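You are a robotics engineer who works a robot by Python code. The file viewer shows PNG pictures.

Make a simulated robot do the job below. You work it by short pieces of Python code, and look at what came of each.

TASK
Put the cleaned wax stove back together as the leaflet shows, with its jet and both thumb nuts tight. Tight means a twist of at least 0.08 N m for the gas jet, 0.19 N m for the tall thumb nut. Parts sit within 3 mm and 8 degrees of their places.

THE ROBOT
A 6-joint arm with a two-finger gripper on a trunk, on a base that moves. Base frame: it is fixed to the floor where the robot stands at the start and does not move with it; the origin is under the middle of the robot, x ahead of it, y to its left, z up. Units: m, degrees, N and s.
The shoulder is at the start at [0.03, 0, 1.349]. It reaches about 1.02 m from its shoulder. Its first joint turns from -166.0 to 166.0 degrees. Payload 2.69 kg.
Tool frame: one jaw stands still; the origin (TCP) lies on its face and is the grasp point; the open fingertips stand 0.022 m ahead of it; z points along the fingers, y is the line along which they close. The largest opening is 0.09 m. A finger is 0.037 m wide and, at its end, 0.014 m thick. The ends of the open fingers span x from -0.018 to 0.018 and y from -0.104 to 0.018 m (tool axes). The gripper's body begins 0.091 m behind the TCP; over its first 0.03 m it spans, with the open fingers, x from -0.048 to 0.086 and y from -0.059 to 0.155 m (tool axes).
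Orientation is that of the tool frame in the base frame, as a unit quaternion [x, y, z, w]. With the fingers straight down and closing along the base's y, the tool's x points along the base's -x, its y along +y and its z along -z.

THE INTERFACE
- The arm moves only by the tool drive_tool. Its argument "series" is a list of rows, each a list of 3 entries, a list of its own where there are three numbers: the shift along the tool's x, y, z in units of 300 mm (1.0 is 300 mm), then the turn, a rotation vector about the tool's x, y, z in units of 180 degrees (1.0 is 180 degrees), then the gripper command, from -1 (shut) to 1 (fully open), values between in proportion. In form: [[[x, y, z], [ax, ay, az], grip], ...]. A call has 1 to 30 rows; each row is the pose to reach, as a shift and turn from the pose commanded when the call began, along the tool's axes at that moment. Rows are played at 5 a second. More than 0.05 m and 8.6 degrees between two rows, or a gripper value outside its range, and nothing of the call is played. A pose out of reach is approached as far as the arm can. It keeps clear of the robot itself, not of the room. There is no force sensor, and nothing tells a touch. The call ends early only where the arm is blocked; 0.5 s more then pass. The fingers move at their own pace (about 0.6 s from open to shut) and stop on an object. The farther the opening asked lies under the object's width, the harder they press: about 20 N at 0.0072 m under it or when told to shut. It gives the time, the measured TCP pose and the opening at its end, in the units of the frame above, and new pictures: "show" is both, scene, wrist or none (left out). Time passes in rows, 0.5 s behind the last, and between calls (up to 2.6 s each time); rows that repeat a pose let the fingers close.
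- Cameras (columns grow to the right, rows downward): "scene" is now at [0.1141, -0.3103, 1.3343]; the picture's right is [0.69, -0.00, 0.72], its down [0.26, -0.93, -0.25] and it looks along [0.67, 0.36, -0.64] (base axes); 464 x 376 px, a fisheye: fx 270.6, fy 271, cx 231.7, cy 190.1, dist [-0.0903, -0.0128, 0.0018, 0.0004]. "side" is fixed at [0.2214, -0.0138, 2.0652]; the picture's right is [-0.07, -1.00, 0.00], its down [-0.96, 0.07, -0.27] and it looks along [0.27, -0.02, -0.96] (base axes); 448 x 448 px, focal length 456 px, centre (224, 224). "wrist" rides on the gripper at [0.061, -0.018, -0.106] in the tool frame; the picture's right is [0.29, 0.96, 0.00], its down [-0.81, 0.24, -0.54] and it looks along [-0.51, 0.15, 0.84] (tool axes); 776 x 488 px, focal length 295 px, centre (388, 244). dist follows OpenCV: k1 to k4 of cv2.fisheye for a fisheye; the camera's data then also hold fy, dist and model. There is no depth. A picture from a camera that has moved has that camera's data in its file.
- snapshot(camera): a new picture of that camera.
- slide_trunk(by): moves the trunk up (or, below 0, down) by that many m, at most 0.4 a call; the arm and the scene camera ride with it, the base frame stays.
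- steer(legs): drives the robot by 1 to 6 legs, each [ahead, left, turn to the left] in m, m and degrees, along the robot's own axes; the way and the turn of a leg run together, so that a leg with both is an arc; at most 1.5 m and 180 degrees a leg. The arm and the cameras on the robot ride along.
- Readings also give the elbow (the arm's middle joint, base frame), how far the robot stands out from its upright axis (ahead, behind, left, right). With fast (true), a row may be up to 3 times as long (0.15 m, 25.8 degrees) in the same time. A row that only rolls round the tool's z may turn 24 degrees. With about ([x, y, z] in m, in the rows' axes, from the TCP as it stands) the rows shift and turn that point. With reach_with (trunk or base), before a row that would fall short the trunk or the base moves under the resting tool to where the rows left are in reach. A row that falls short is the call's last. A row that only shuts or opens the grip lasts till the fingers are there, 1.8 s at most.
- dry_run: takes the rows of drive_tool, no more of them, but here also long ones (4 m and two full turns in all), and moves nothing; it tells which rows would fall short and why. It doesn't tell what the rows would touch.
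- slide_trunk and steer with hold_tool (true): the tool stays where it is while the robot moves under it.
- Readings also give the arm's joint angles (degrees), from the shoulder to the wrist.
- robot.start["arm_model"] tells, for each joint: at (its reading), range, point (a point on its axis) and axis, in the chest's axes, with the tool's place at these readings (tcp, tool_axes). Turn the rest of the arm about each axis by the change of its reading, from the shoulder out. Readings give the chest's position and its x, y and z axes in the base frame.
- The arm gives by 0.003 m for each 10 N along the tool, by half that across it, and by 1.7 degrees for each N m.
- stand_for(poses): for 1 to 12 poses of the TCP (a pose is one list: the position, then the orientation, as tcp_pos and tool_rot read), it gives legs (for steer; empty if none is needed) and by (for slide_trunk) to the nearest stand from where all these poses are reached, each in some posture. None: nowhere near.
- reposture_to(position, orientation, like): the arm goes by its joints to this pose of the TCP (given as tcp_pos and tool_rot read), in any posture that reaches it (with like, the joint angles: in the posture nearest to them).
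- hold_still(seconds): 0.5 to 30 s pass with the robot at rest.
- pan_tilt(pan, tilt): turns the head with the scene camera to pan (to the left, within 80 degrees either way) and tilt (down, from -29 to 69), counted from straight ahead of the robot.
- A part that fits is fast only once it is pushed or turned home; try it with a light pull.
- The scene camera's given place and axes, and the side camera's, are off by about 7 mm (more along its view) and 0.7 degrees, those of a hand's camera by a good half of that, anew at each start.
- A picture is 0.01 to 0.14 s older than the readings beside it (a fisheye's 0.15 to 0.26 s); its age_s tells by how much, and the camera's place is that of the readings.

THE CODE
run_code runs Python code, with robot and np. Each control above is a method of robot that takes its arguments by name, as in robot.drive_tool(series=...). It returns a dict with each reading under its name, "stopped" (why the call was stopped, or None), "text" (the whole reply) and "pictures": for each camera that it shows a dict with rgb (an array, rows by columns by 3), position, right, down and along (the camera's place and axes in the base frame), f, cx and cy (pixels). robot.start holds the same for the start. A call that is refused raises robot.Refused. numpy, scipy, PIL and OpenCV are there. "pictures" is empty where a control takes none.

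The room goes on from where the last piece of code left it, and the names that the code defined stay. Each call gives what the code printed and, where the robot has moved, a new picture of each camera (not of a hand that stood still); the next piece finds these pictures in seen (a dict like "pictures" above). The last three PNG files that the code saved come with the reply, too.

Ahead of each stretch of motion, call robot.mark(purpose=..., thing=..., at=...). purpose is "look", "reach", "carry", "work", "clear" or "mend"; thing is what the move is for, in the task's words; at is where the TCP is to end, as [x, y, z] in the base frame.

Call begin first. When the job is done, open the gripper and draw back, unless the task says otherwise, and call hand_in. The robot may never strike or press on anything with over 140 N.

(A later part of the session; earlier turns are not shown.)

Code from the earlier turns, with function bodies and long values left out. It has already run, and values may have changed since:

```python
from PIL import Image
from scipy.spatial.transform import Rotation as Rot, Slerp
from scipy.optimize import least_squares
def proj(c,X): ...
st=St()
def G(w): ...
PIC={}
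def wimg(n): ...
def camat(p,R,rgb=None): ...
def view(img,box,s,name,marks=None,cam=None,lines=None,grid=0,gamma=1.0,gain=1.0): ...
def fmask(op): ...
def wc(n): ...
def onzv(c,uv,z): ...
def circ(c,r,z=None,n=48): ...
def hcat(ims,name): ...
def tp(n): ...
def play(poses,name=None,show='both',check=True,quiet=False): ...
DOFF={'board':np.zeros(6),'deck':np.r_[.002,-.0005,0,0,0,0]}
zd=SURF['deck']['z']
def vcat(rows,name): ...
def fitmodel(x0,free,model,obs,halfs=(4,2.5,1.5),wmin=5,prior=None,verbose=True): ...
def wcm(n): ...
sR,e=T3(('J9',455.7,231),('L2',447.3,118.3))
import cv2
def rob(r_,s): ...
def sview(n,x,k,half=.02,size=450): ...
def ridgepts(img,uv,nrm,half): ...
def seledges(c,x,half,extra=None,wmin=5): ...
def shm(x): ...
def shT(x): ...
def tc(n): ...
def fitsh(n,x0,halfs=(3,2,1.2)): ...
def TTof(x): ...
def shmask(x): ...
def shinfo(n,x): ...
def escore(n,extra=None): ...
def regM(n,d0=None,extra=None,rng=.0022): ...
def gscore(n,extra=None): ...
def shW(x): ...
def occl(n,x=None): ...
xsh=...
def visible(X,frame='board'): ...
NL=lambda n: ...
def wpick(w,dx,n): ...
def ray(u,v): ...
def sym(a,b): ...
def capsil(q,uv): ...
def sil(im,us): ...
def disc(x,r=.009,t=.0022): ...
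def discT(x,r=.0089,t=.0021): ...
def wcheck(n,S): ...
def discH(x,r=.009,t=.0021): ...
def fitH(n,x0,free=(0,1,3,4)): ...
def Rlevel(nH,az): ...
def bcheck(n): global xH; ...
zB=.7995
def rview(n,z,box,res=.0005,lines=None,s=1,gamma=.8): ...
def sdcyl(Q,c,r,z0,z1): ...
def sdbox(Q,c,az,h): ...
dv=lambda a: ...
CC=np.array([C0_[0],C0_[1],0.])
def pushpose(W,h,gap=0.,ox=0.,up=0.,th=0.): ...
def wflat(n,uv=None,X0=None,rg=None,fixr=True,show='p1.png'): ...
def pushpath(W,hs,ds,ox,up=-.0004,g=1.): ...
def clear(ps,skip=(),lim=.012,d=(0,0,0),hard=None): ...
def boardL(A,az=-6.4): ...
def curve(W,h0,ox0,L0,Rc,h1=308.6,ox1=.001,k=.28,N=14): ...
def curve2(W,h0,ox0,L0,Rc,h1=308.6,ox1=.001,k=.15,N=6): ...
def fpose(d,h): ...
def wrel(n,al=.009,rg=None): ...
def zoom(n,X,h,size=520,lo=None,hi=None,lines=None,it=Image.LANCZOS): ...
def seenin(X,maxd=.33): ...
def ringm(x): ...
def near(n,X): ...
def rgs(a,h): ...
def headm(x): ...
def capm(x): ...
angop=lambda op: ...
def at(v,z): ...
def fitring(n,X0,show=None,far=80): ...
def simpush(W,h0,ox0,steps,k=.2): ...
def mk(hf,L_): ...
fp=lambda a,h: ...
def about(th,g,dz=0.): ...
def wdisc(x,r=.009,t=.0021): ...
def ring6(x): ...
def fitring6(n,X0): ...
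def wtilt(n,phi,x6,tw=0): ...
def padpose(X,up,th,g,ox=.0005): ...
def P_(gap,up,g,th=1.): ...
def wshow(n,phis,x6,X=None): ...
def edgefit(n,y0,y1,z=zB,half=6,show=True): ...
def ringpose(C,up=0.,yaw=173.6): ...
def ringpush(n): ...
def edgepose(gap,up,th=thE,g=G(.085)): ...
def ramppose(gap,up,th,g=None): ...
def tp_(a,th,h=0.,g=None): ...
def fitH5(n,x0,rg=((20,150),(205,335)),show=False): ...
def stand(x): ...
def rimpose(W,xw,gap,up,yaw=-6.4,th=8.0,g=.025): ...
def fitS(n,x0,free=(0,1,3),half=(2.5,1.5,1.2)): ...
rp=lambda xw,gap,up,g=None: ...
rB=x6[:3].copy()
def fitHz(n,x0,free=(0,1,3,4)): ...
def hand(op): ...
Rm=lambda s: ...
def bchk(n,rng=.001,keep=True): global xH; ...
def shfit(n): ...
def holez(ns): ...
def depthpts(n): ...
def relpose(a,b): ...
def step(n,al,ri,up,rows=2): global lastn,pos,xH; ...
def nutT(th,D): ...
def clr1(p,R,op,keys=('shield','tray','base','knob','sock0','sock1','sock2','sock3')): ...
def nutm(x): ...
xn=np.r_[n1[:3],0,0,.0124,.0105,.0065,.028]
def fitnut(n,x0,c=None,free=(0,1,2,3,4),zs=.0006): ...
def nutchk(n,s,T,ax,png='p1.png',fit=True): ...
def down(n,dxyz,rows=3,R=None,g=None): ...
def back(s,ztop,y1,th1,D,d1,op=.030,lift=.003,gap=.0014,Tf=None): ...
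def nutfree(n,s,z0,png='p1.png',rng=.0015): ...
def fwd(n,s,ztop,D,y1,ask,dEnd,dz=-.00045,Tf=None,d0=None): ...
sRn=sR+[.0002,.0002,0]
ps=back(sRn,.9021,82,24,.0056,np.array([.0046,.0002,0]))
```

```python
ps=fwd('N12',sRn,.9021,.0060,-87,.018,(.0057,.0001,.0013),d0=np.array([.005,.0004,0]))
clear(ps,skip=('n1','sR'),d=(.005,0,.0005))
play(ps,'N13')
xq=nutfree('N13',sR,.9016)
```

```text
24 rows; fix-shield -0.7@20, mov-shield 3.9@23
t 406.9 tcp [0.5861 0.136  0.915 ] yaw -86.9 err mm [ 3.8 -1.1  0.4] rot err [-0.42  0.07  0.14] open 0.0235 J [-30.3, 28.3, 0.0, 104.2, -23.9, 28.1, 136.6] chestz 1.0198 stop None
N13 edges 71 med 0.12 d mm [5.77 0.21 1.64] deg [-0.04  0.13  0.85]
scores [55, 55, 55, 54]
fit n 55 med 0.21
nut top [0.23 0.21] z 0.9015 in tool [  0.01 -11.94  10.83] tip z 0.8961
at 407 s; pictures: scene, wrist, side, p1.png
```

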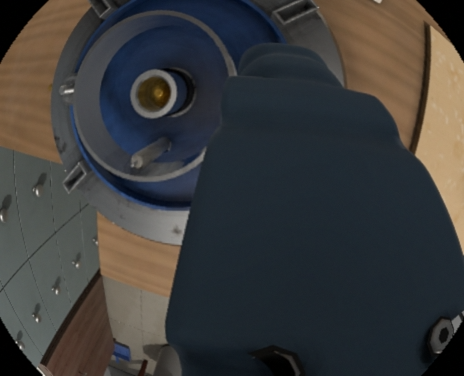

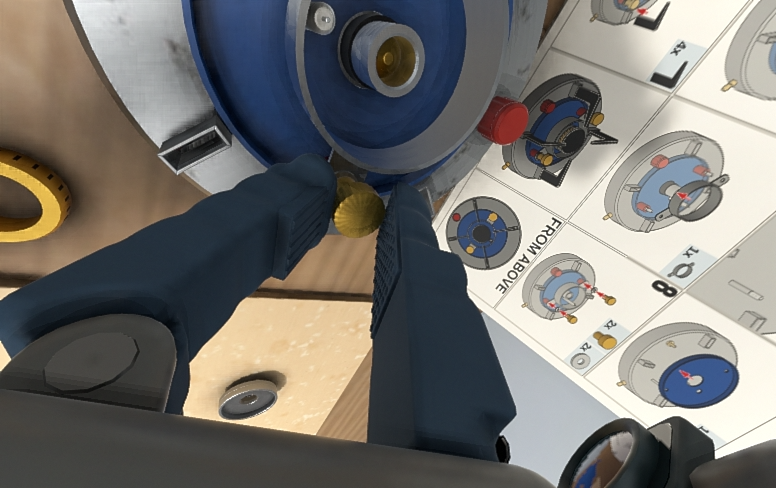

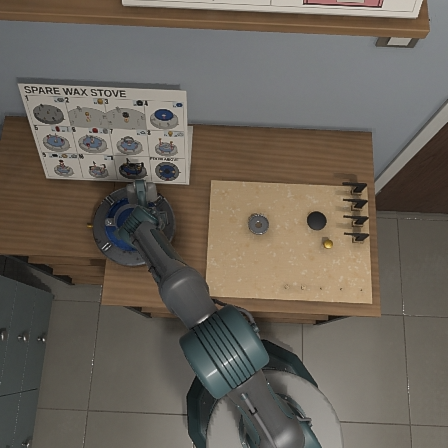

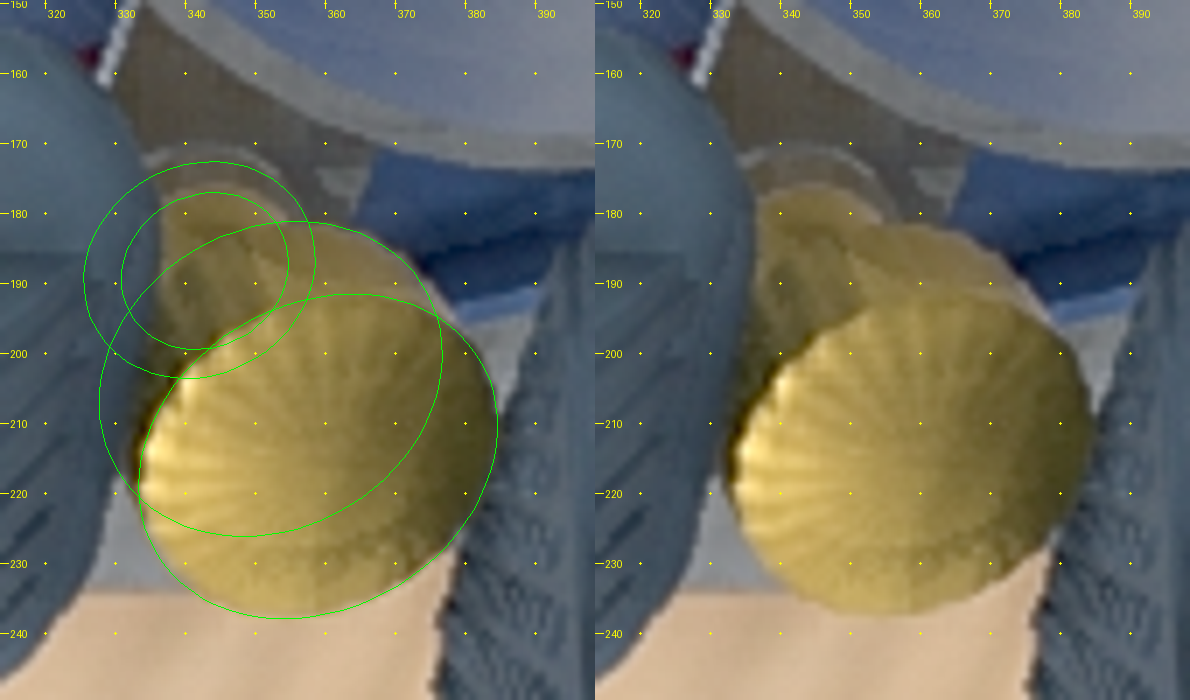

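```python
ps=back(sRn,.9016,82,24,.0054,np.array([.0048,.0003,0]))
clear(ps,skip=('n1','sR'),d=(.005,0,.0003))
play(ps,'N14')
xq=nutfree('N14',sR,.9016)
```

```text
23 rows; fix-shield 3.3@21, mov-shield 6.4@22
t 412.4 tcp [0.5736 0.1363 0.9163] yaw 81.6 err mm [ 4.4 -1.3 -0.2] rot err [-0.46 -0.07 -0.36] open 0.0297 J [-22.2, 48.5, 0.0, 66.5, 11.7, 85.8, -62.4] chestz 1.0206 stop None
N14 edges 71 med 0.12 d mm [ 5.45  1.2  -0.17] deg [-0.14  0.09  0.55]
scores [51, 51, 50, 50]
fit n 82 med 0.22
nut top [0.39 0.31] z 0.9015 in tool [  0.88 -12.65  10.51] tip z 0.8962
at 412 s; pictures: scene, wrist, side, p1.png
```

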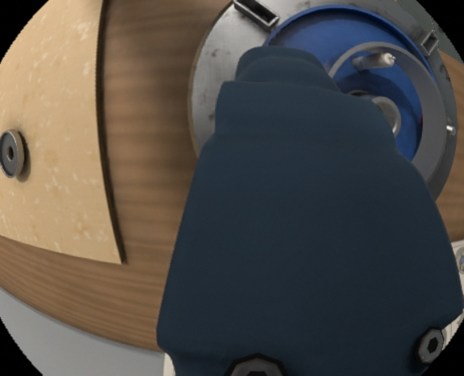

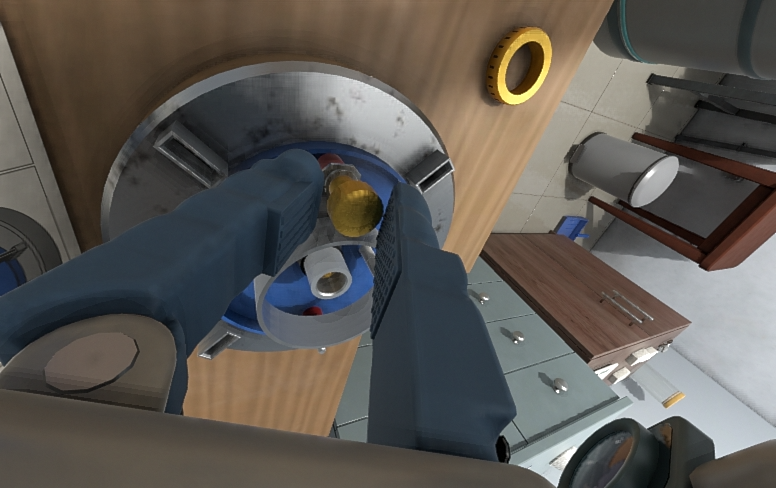

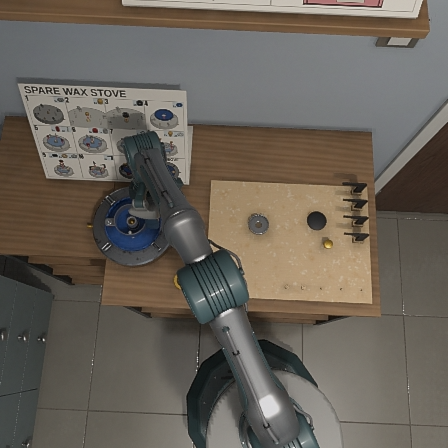

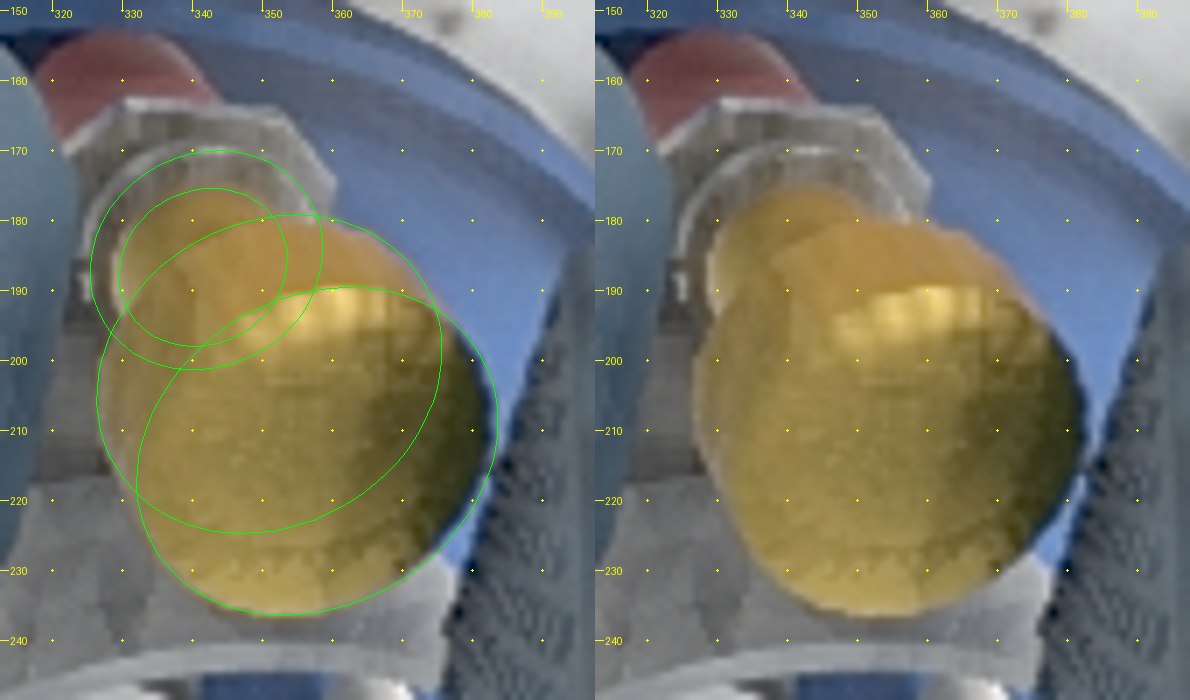

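```python
ps6=fwd('N14',sRn,.9015,.0058,-87,.0150,(.0057,.0002,.0016),d0=np.array([.0052,.0008,0]))
clear(ps6,skip=('n1','sR'),d=(.005,0,.0008))
play(ps6[:14],'N15')
xq=nutfree('N15',sR,.9013)
```

```text
24 rows; fix-shield -1.0@20, mov-shield 3.7@23
t 415.8 tcp [0.5803 0.1418 0.916 ] yaw -6.8 err mm [ 3.5 -0.9  1.1] rot err [-0.08 -0.07 -0.29] open 0.0238 J [-18.7, 32.5, 0.0, 96.8, 31.5, 44.3, 3.9] chestz 1.0198 stop None
N15 edges 171 med 0.11 d mm [5.42 0.6  0.8 ] deg [0.02 0.12 0.8 ]
scores [128, 128, 128, 128]
fit n 56 med 0.18
nut top [0.06 0.  ] z 0.9017 in tool [  0.13 -11.83  10.04] tip z 0.8956
at 416 s; pictures: scene, wrist, side, p1.png
```

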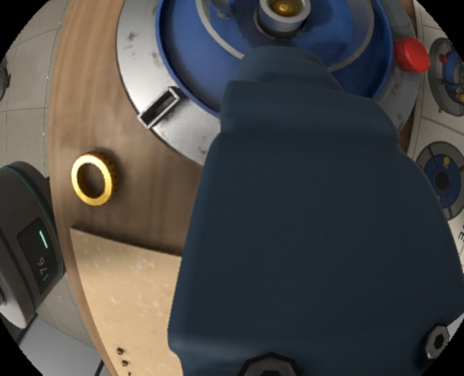

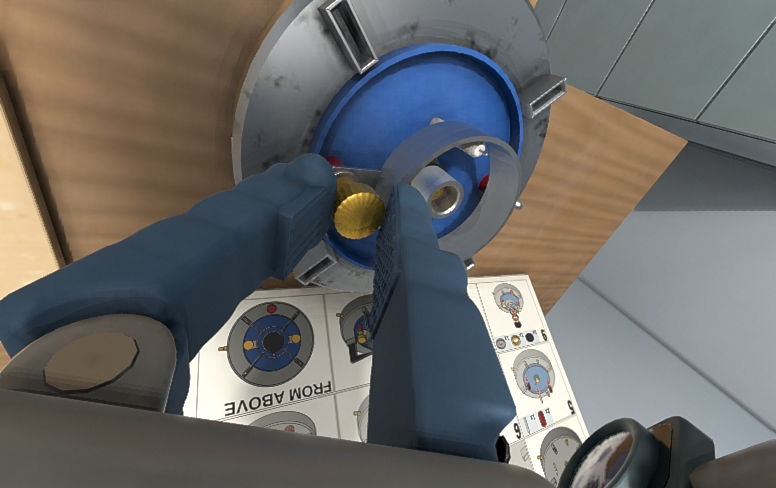

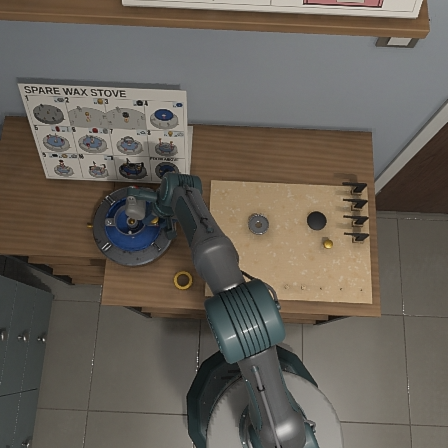

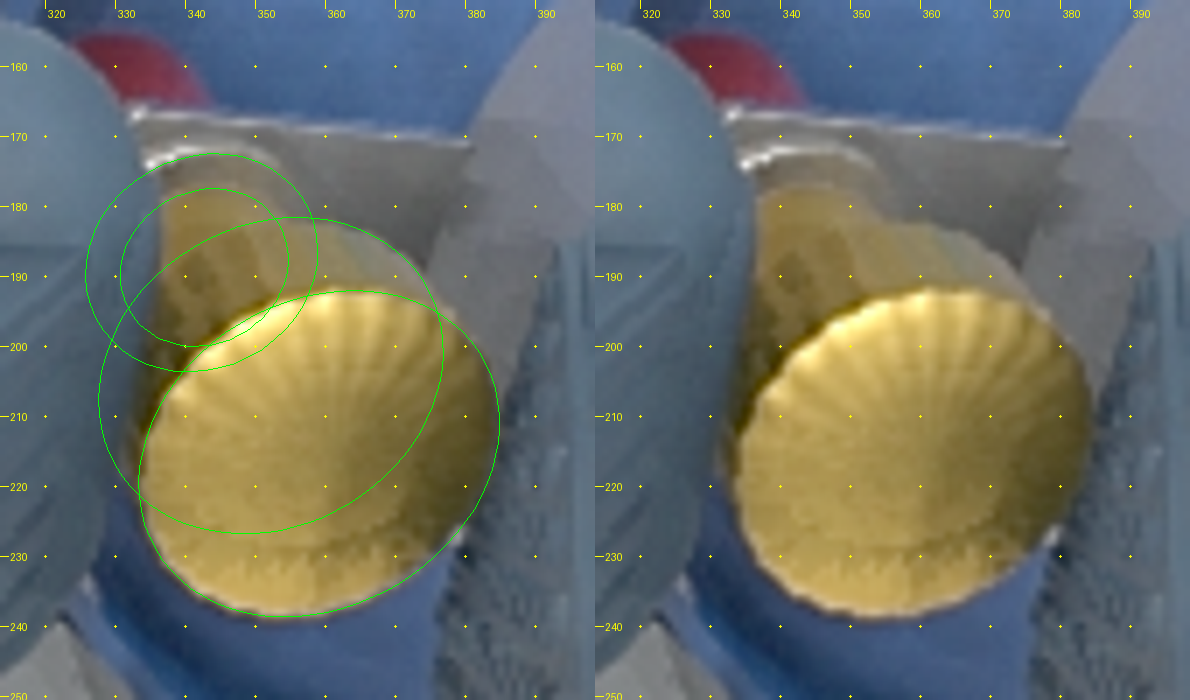

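```python
play(ps6[14:],'N16')
xq=nutfree('N16',sR,.9012)
def rotflow(a,b,mask=None,show=None):
    "camera rotation between two wrist pictures from the far things and the stove, each with its own shift"
    ga,gb=[cv2.cvtColor(wimg(n),cv2.COLOR_RGB2GRAY) for n in (a,b)]
    m=((fmask(PIC[a]['r']['opening'])==0)&(fmask(PIC[b]['r']['opening'])==0)).astype(np.uint8); m=cv2.erode(m,np.ones((15,15),np.uint8))
    P=cv2.goodFeaturesToTrack(ga,1500,.004,5,mask=m*255)
    nrm=lambda g:np.clip((g.astype(np.float32)-cv2.GaussianBlur(g.astype(np.float32),(0,0),8))*1.5+128,0,255).astype(np.uint8)
    q,s_,e_=cv2.calcOpticalFlowPyrLK(nrm(ga),nrm(gb),P,None,winSize=(15,15),maxLevel=3,criteria=(3,50,.001)); ok=s_[:,0]==1; P=P[ok,0]; q=q[ok,0]
    c=wc(a); out={}
    Xd=onzv(c,P,zd); rd=np.linalg.norm(Xd[:,:2]-CC[:2],axis=1); Xb_=onzv(c,P,zB)
    D=Xb_-c['position']; nl=np.array([1,0,-.53]); t=((.72-.8*.53)-c['position']@nl)/(D@nl); Xl=c['position']+D*t[:,None]
    leaf=(t>0)&(t<1)&(Xl[:,1]>.05)&(Xl[:,1]<.47)&(rd>.13)
    bench=(~leaf)&(rd>.14)&(Xb_[:,0]>.37)&(Xb_[:,0]<.71)&(np.linalg.norm(Xb_[:,:2]-rB[:2],axis=1)>.045)&(Xb_[:,1]<.45)&(Xb_[:,1]>.02)&(D[:,2]<0)
    pa,Ra=tp(a)
    for nm,k,X in (('room',leaf|bench,np.where(leaf[:,None],Xl,Xb_)),('deck',(rd>.088)&(rd<.114),Xd)):
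        if k.sum()<10: continue
        f=lambda d:np.r_[rob((proj(camat(pa+d[:3],Rot.from_rotvec(d[3:])*Ra),X[k])-q[k]).ravel(),.15),(d[3:5]-out['room'][3:5])*3000 if nm=='deck' and 'room' in out else []]
        o=least_squares(f,np.r_[PIC[b]['p']-PIC[a]['p'],(PIC[b]['R']*PIC[a]['R'].inv()).as_rotvec()],x_scale=.001); out[nm]=o.x
        print(a,b,nm,int(k.sum()),'med %.2f'%np.median(abs(o.fun)),'mm',np.round((o.x[:3]-(PIC[b]['p']-PIC[a]['p']))*1e3,2),'deg',np.round(np.degrees(o.x[3:]-(PIC[b]['R']*PIC[a]['R'].inv()).as_rotvec()),3))
    return out
for a in ('N9','N11','N13'): rotflow(a,'N16')
```

```text
t 418.1 tcp [0.5853 0.1356 0.9151] yaw -86.9 err mm [ 3.1 -1.4  1.2] rot err [ 0.01 -0.    0.07] open 0.0238 J [-30.2, 28.2, 0.0, 104.4, -23.7, 27.7, 136.4] chestz 1.0209 stop None
N16 edges 71 med 0.09 d mm [5.87 0.43 1.78] deg [-0.04  0.11  0.85]
scores [56, 56, 56, 55]
fit n 58 med 0.23
nut top [0.31 0.29] z 0.9009 in tool [ -0.03 -11.92  10.93] tip z 0.8956
N9 N16 room 571 med 0.03 mm [-0.21  0.7   0.67] deg [ 0.081 -0.001 -0.069]
N9 N16 deck 97 med 0.19 mm [-0.13  0.74  0.65] deg [ 0.081 -0.001  0.   ]
N11 N16 room 570 med 0.03 mm [0.11 0.29 0.18] deg [0.146 0.023 0.226]
N11 N16 deck 92 med 0.13 mm [0.17 0.33 0.11] deg [0.146 0.023 0.233]
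N13 N16 room 580 med 0.03 mm [ 0.05 -0.    0.26] deg [ 0.23  -0.032  0.009]
N13 N16 deck 94 med 0.13 mm [ 0.09 -0.04  0.2 ] deg [ 0.23  -0.032  0.003]
at 418 s; pictures: scene, wrist, side, p1.png
```

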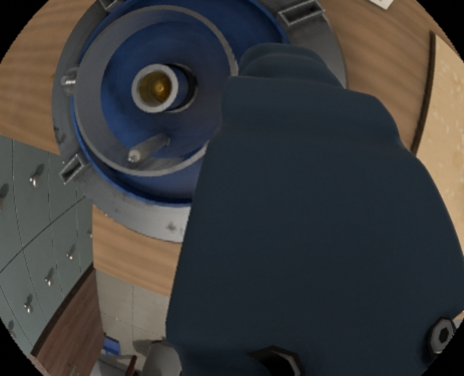

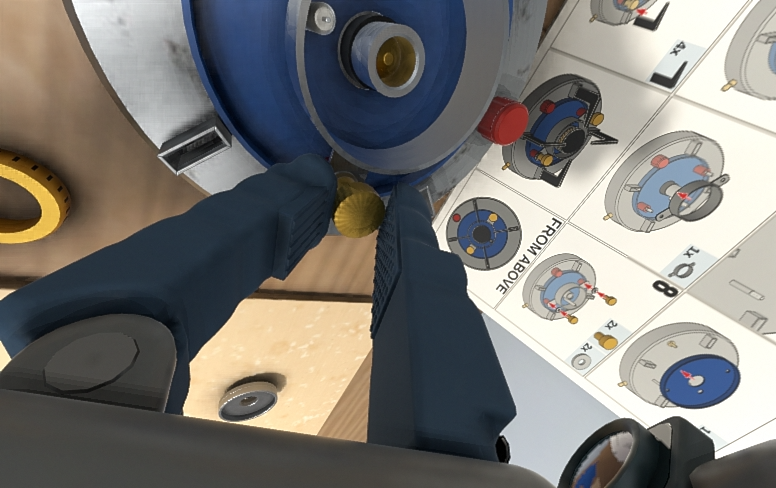

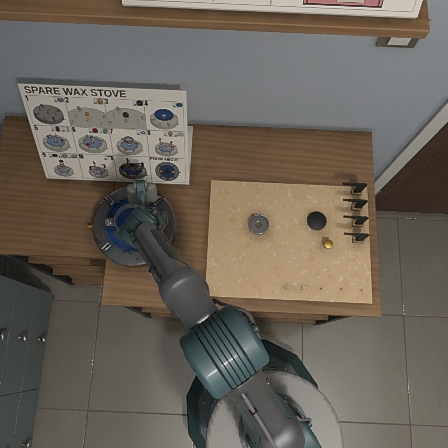

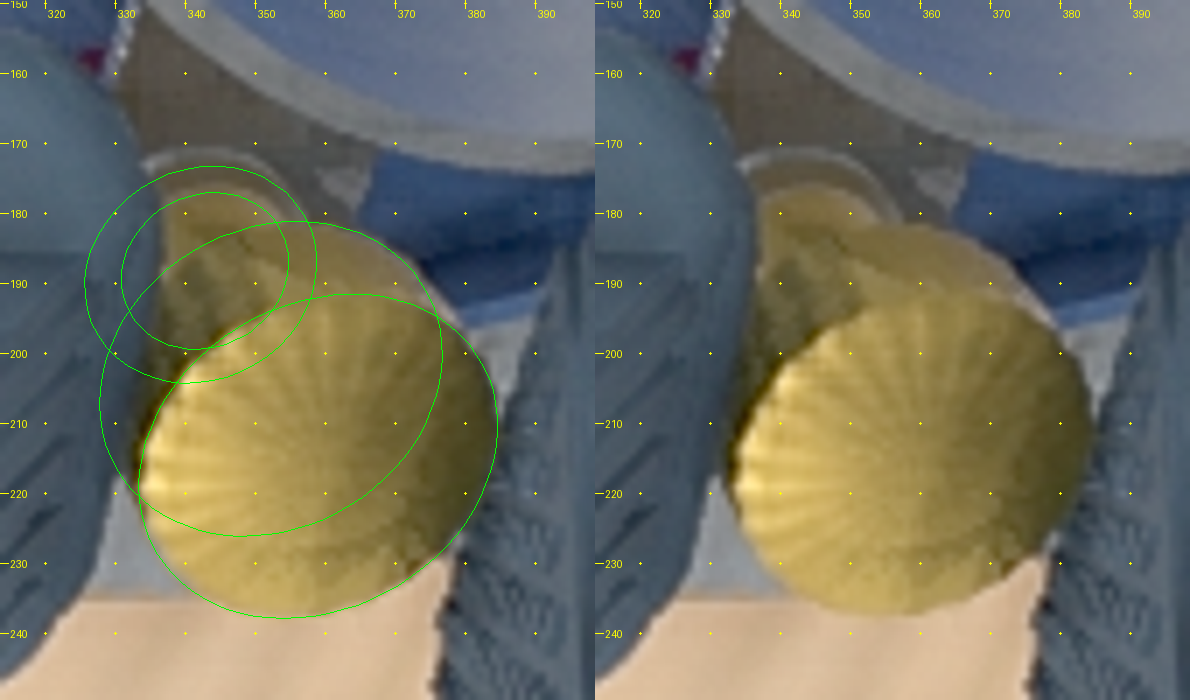

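```python
play([(st.p,st.R,G(.030))]*2,'N17',show='wrist')
PIC['N17']['d']=PIC['N16']['d'].copy()
o=rotflow('N16','N17')
xq=nutfree('N17',sR,.9010)
```

```text
t 419.1 tcp [0.5867 0.1357 0.9147] yaw -86.9 err mm [ 4.5 -1.3  0.8] rot err [-0.07  0.07  0.05] open 0.0298 J [-30.2, 28.3, 0.0, 104.4, -23.8, 27.6, 136.5] chestz 1.0204 stop None
N16 N17 room 555 med 0.04 mm [ 1.32 -0.16 -1.57] deg [0.068 0.039 0.022]
N16 N17 deck 92 med 0.13 mm [ 1.32 -0.05 -1.53] deg [ 0.068  0.039 -0.015]
N17 edges 67 med 0.14 d mm [6.07 1.06 0.88] deg [-0.09 -0.04  0.26]
scores [43, 43, 42, 35]
fit n 82 med 0.29
nut top [0.05 0.29] z 0.9001 in tool [ -0.69 -12.36  10.63] tip z 0.8947
at 419 s; pictures: scene, wrist, side, p1.png
```

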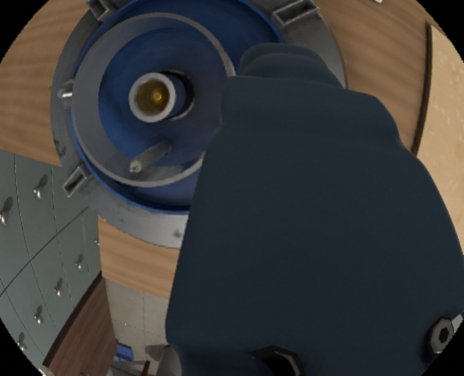

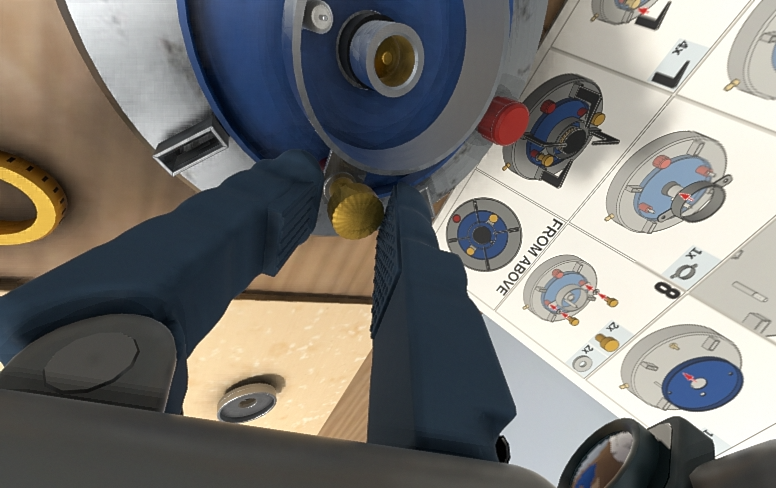

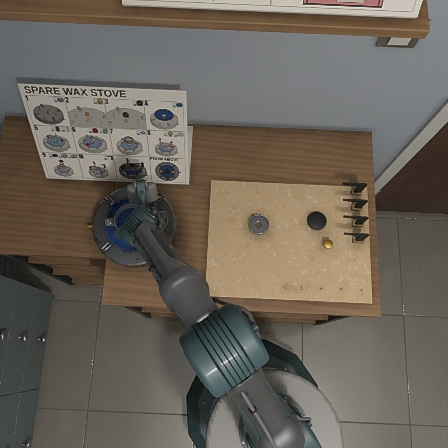

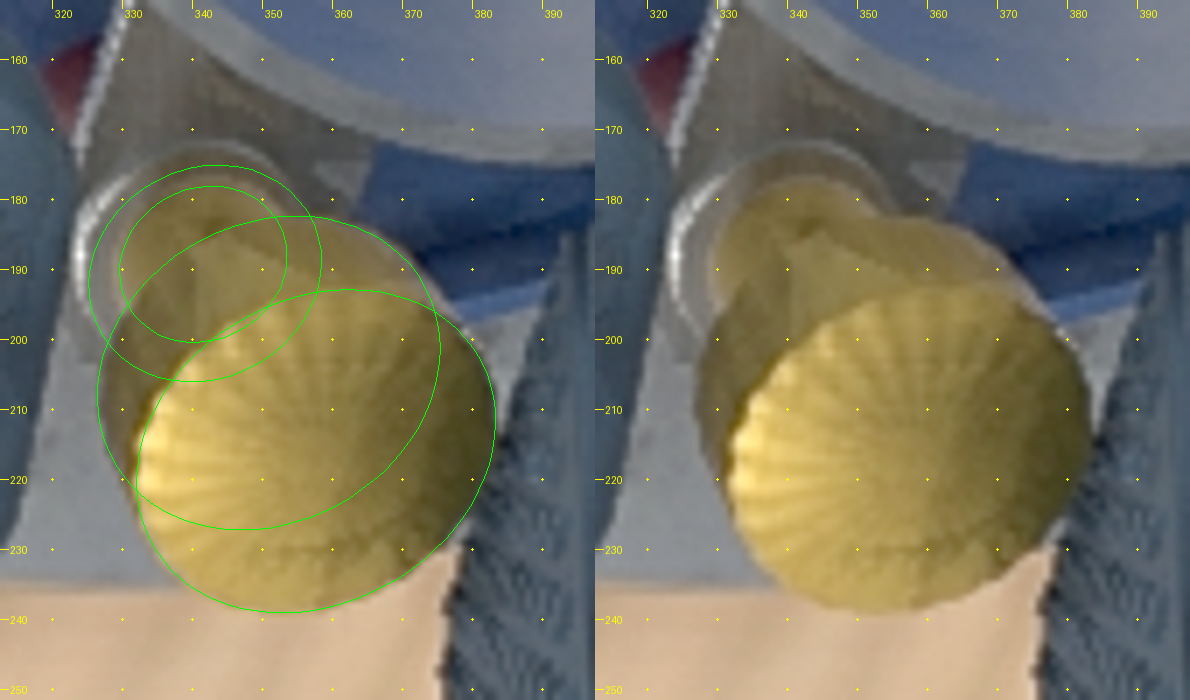

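```python
PIC['N17']['d']=PIC['N16']['d']+np.r_[o['deck'][:3],0,0,0]
ps=back(sRn,.9010,82,26,.0048,np.array([.005,.0005,0]))[1:]
clear(ps,skip=('n1','sR'),d=(.005,0,.0003))
play(ps,'N18')
xq=nutfree('N18',sR,.9010)
```

```text
22 rows; fix-shield 3.4@20, mov-shield 6.4@21
t 423.9 tcp [0.5742 0.1345 0.9162] yaw 82.1 err mm [ 4.5 -2.8  0.1] rot err [-0.09 -0.19  0.11] open 0.0298 J [-21.8, 49.8, 0.0, 64.7, 12.4, 88.1, -63.0] chestz 1.0193 stop None
N18 edges 71 med 0.12 d mm [ 5.88  0.79 -0.37] deg [-0.07  0.06  0.45]
scores [55, 55, 54, 54]
fit n 83 med 0.22
nut top [0.47 0.38] z 0.9010 in tool [  0.22 -12.11  10.49] tip z 0.8960
at 424 s; pictures: scene, wrist, side, p1.png
```

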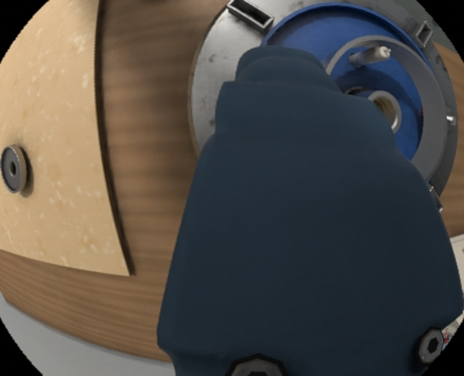

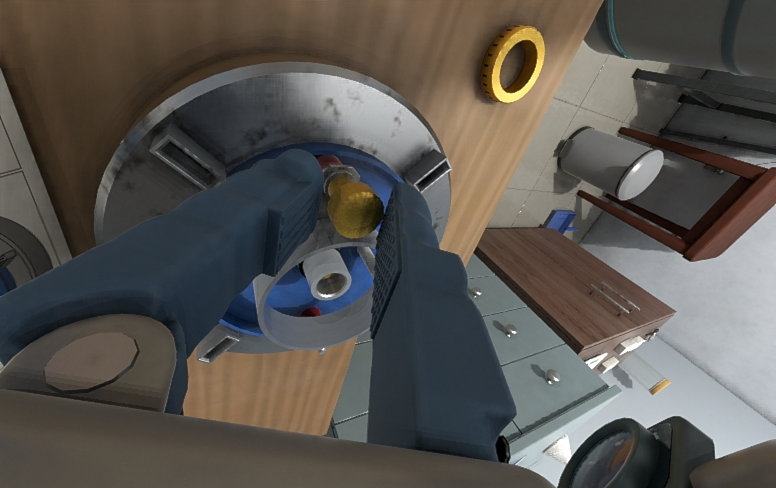

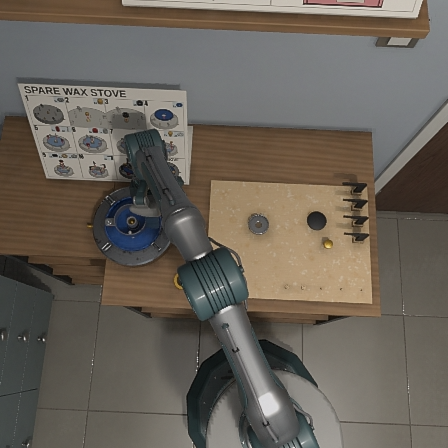

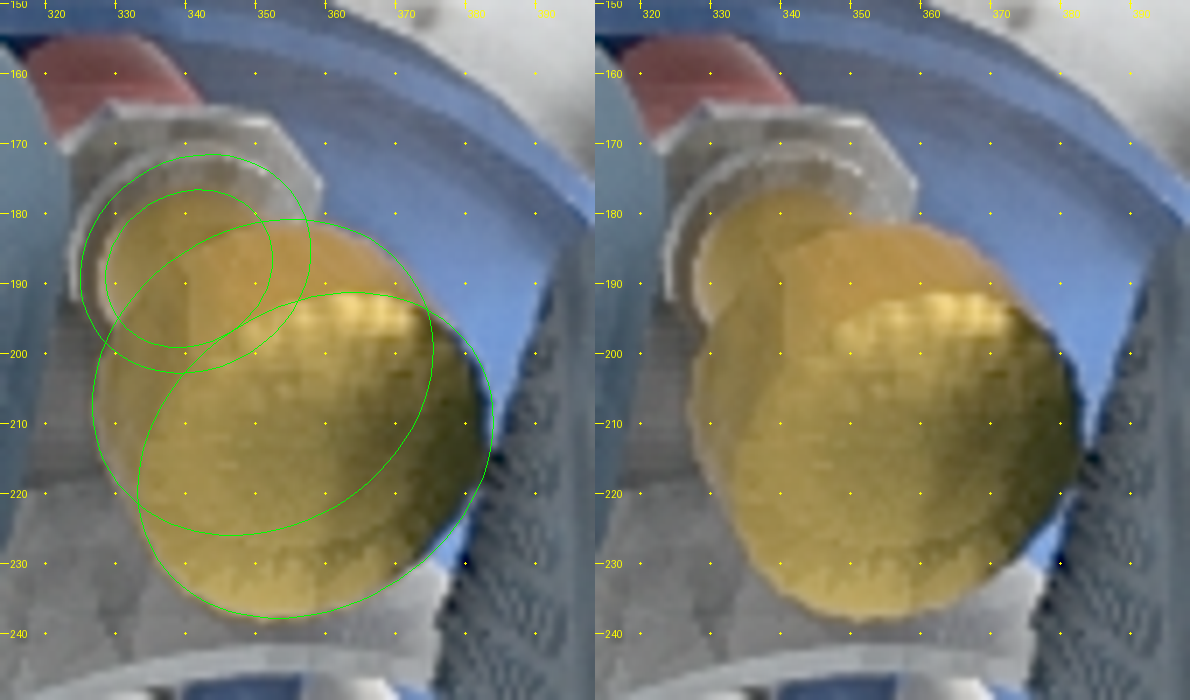

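```python
ps7=fwd('N18',sRn,.9010,.0050,-87,.0150,(.0060,.0003,.0011),dz=-.0003,d0=np.array([.0056,.0006,-.0002]))
clear(ps7,skip=('n1','sR'),d=(.005,0,.0008))
play(ps7,'N19')
DOFF['deck']=PIC['N16']['d'].copy()
xq=nutfree('N19',sR,.9006)
o=rotflow('N16','N19')
```

```text
24 rows; fix-shield -0.2@21, mov-shield 4.0@23
t 429.2 tcp [0.5837 0.1346 0.9159] yaw -86.9 err mm [ 2.6 -2.2  1.4] rot err [-0.04 -0.01  0.07] open 0.0237 J [-30.7, 27.5, 0.0, 106.2, -28.3, 25.5, 141.2] chestz 1.0214 stop None
N19 edges 67 med 0.10 d mm [6.02 0.61 1.58] deg [-0.03  0.12  0.99]
scores [54, 54, 54, 53]
fit n 58 med 0.30
nut top [0.27 0.31] z 0.9004 in tool [ -0.1  -11.82  11.71] tip z 0.8963
N16 N19 room 555 med 0.09 mm [-0.26  0.   -0.07] deg [ 0.051  0.115 -0.16 ]
N16 N19 deck 93 med 0.28 mm [ 0.28 -0.04 -1.  ] deg [0.051 0.115 0.03 ]
at 429 s; pictures: scene, wrist, side, p1.png
```

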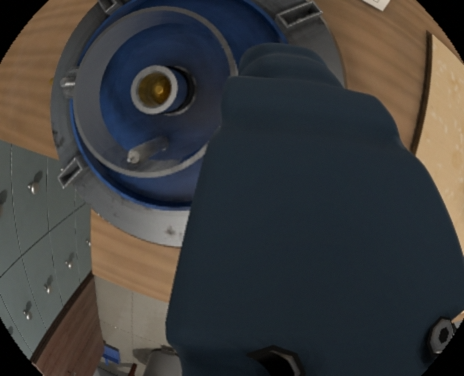

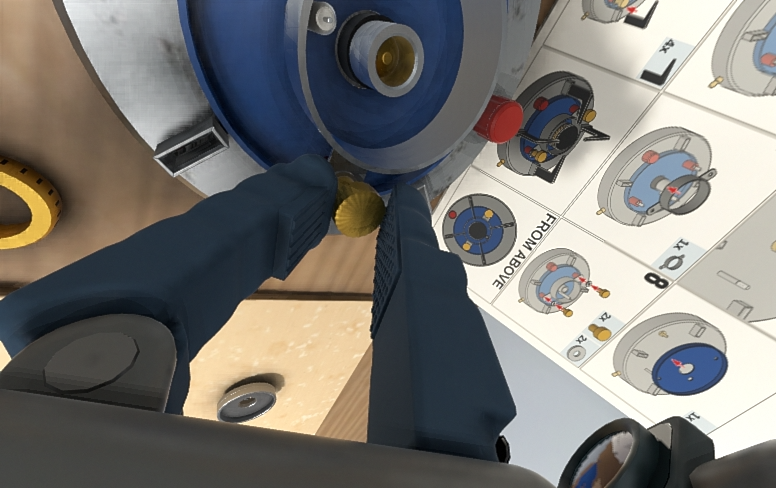

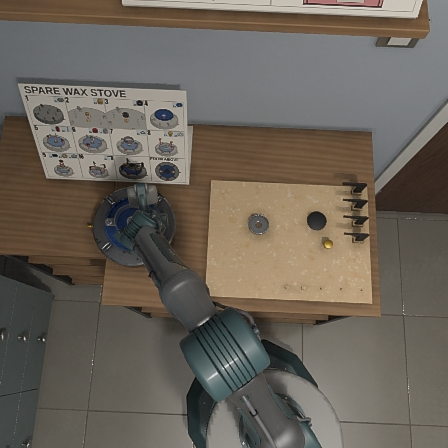

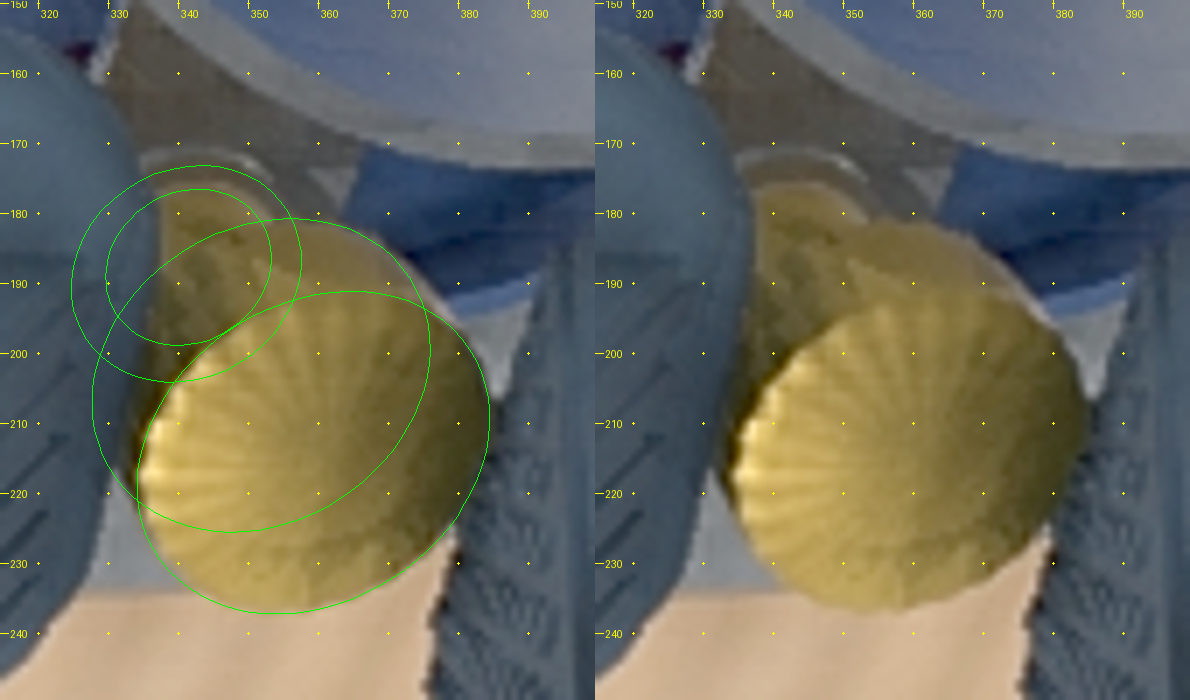

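```python
play([(st.p,st.R,G(.030))]*2,'N20',show='wrist')
o=rotflow('N19','N20')
PIC['N20']['d']=PIC['N19']['d']+np.r_[o['deck'][:3],0,0,0]
c=wc('R43'); print(PIC['R43'].get('d'),PIC['R42']['d'])
bx=(318,160,388,225)
vcat([[view(wimg(n),bx,6,None,grid=10,gamma=.8,gain=1.4) for n in ('N6','N12','N18')],[view(wimg(n),bx,6,None,grid=10,gamma=.8,gain=1.4) for n in ('N7','N17','N20')]],'p1.png')
```

```text
t 430.0 tcp [0.5846 0.1354 0.9162] yaw -87.0 err mm [ 3.5 -1.4  1.7] rot err [0.05 0.09 0.01] open 0.0294 J [-30.6, 27.6, 0.0, 106.0, -28.1, 25.6, 141.0] chestz 1.0214 stop None
N19 N20 room 550 med 0.03 mm [ 1.12 -0.12 -0.5 ] deg [0.056 0.044 0.029]
N19 N20 deck 96 med 0.14 mm [ 1.13 -0.04 -0.4 ] deg [ 0.056  0.044 -0.009]
None [ 0.0055 -0.001  -0.001  -0.0024 -0.0022  0.0109]
at 430 s; pictures: scene, wrist, side, p1.png
```

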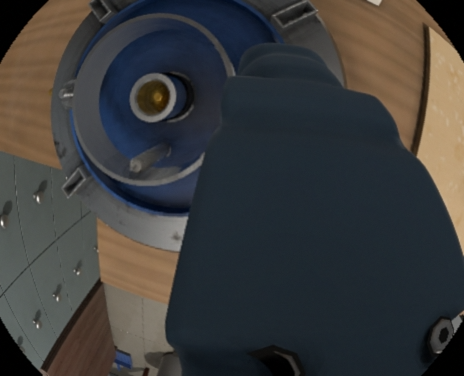

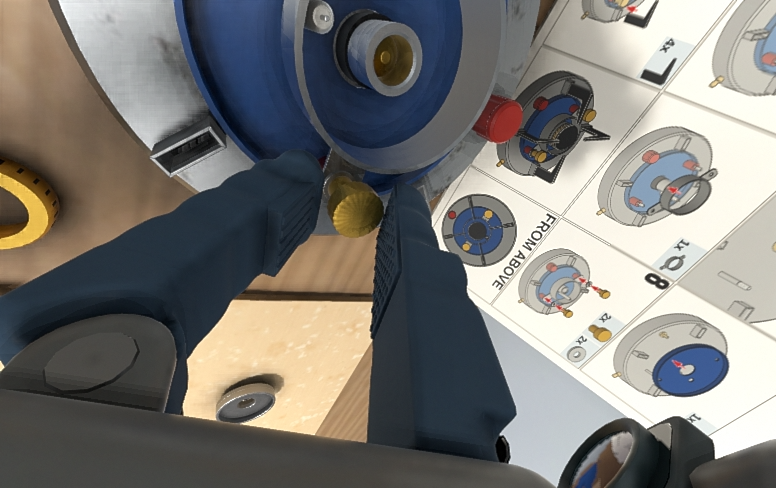

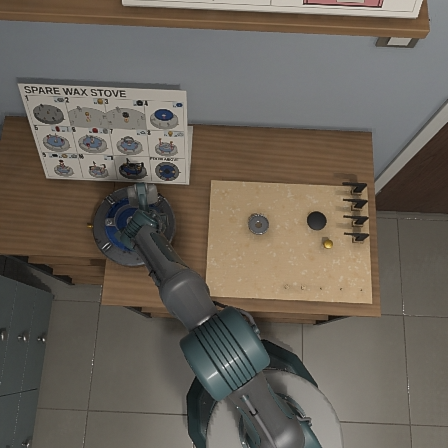

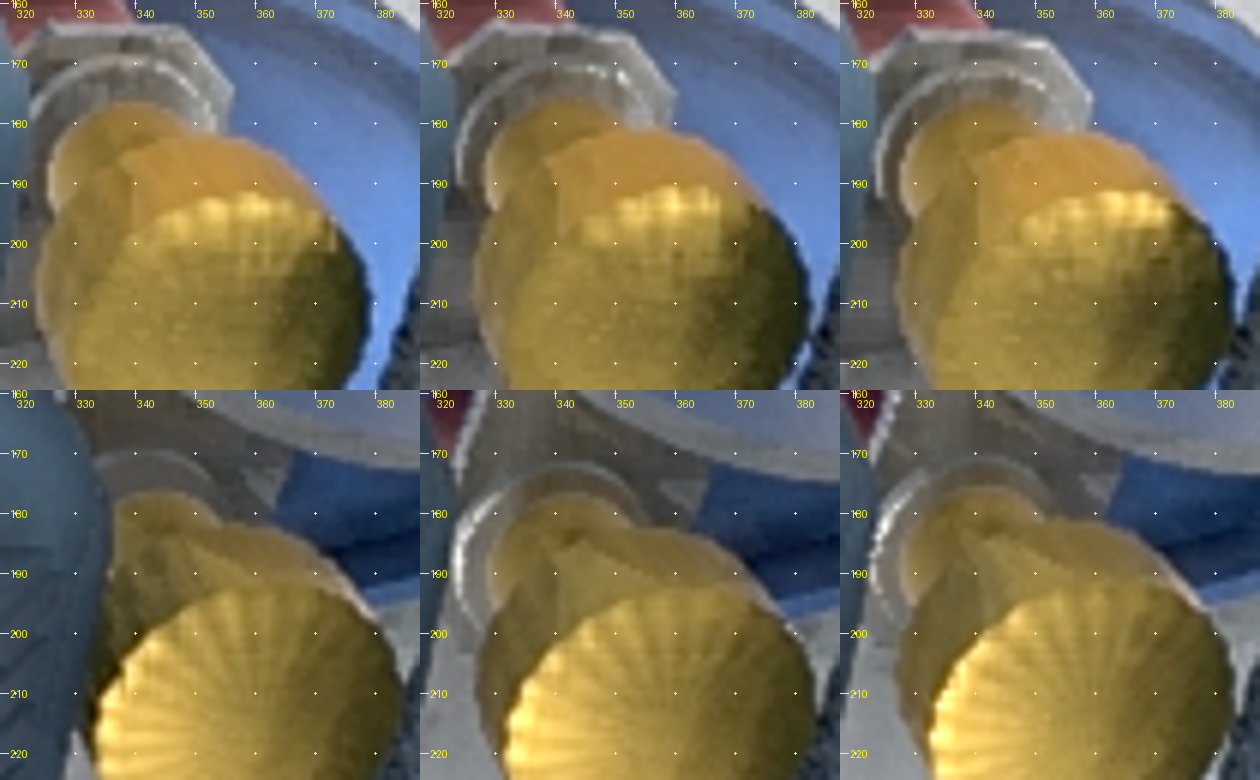

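```python
import io,contextlib
from scipy.ndimage import map_coordinates,gaussian_filter1d
def quiet(f,*a,**k):
    with contextlib.redirect_stdout(io.StringIO()): return f(*a,**k)
def nutpos(n,s,z0):
    x=np.r_[s[0],s[1],z0,0,0,xn[5:]]; c=wcm(n)
    return fitmodel(x,(0,1,2),nutm,[(c,'t',(0,360),0,2)],halfs=(3,2,1.5),wmin=3,prior=lambda y:(y[2:3]-z0)/.0002*1.,verbose=False)
def unwrap(n,x,rr=np.arange(.004,.0135,.00025)):
    c=wc(n); a=np.radians(np.arange(0,360,.5)); g=c['rgb'].astype(float).mean(2)
    P=np.stack([x[0]+rr[:,None]*np.cos(a),x[1]+rr[:,None]*np.sin(a),np.full((len(rr),len(a)),x[2])],-1)
    uv=proj(c,P.reshape(-1,3)); return map_coordinates(g,[uv[:,1],uv[:,0]],order=3).reshape(len(rr),-1)
ends={'N5':.9036,'N7':.9029,'N9':.9024,'N11':.9020,'N13':.9015,'N16':.9010,'N17':.9010,'N19':.9005,'N20':.9005}
U={}; rows_=[]
for n,z in ends.items():
    x=nutpos(n,sRn,z); u=unwrap(n,x); U[n]=u
    h=np.log(u+5); h=h-gaussian_filter1d(h,14,axis=1,mode='wrap'); rows_.append(np.clip(128+h*900,0,255)); rows_.append(np.zeros((2,720)))
    s_=h[14:31].mean(0); F=np.fft.rfft(s_); k=np.argsort(-abs(F))[:5]; print(n,k,np.round(abs(F[k]),2))
im=Image.fromarray(np.vstack(rows_).astype(np.uint8)); im.resize((1440,im.height*3),Image.BICUBIC).save('p1.png')
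```

```text
N5 [24 23 25 21 22] [13.68  8.03  7.96  7.4   7.1 ]
N7 [24 23 25 21 27] [13.7  10.14  7.96  7.43  6.01]
N9 [24 23 21 25 26] [13.37  8.79  7.05  5.73  5.61]
N11 [24 23 21 27 25] [12.17  7.75  7.44  7.    6.26]
N13 [24 23 27 21 25] [11.74  9.9   6.72  6.65  5.46]
N16 [24 23 21 27 25] [11.71  9.87  7.28  5.92  5.55]
N17 [24 23 21 25 22] [11.47  8.95  7.85  6.12  5.22]
N19 [23 24 21 25 27] [11.58 10.98  7.61  5.74  4.66]
N20 [24 23 25 21 27] [10.58 10.53  6.75  6.71  5.7 ]
at 430 s; pictures: p1.png
```

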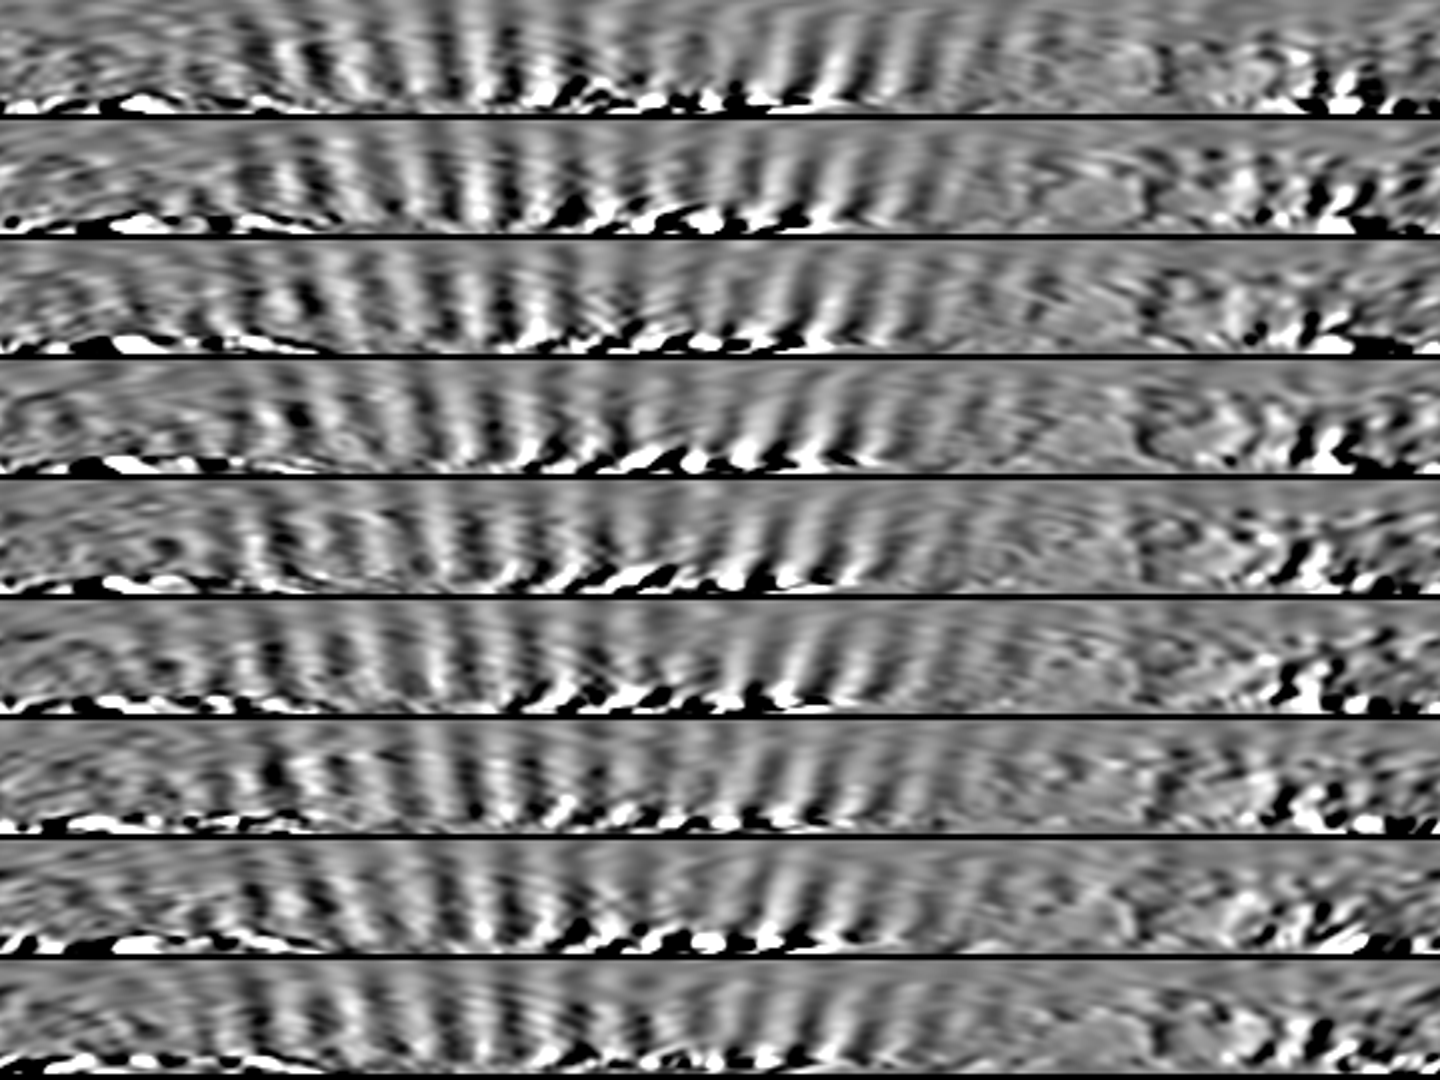

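```python
PIC['R43']['d']=PIC['R42']['d'].copy(); dT=relpose('R42','R43'); PIC['R43']['d'][:3]+=dT-(PIC['R43']['p']-PIC['R42']['p'])
print(PIC['R43']['d'])
def wm(x): return {'t':circ(x[:3],x[3],n=73),'tip':circ([x[4],x[5],x[6]],.0023,n=37)}
x0=np.r_[sR[:2],.8733,.009,sR]
obs=[(wc('R43'),'t',(150,380),0,None),(wcm('N18'),'t',(50,190),0,None),(wcm('N12'),'t',(50,190),0,None),(wcm('N17'),'t',(50,190),0,None),(wcm('N2'),'t',(20,120),0,None)]
c=wc('R43')
hcat([view(c['rgb'],(330,210,385,275),11,None,cam=c,lines=[circ(sR,.009,z=.8733),circ(sR,.009,z=.872),circ(sR,.0023),circ(sR,.003,z=.8733)],grid=10,gamma=.8,gain=1.3),view(c['rgb'],(330,210,385,275),11,None,grid=10,gamma=.8,gain=1.3)],'p1.png')
for n in ('N18','N19','N15','N2'):
    M=shW(xsh); c=wcm(n)
    x=fitmodel(np.r_[xsh[:2],.8946],(0,1,2),lambda x:{'o':circ(x[:3],.0436,n=145),'i':circ(x[:3],.041,n=145)},[(c,'o',None),(c,'i',None)],halfs=(2,1.5,1.2),wmin=4); print(n,np.round(x*1e3,2))
```

```text
R42 R43 [649, 107, 3] med 0.04 moved along -0.11 right 1.51 up 0.36 | asked 0.00 0.70 0.00 [-0.02  0.03  0.  ]
[ 0.0062 -0.0013 -0.0006 -0.0024 -0.0022  0.0109]
fit n 172 med 0.10
N18 [585.38 199.96 894.57]
fit n 178 med 0.10
N19 [585.36 200.26 894.48]
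fit n 164 med 0.10
N15 [585.3  200.21 894.29]
fit n 112 med 0.10
N2 [585.34 199.65 894.85]
at 430 s; pictures: p1.png
```

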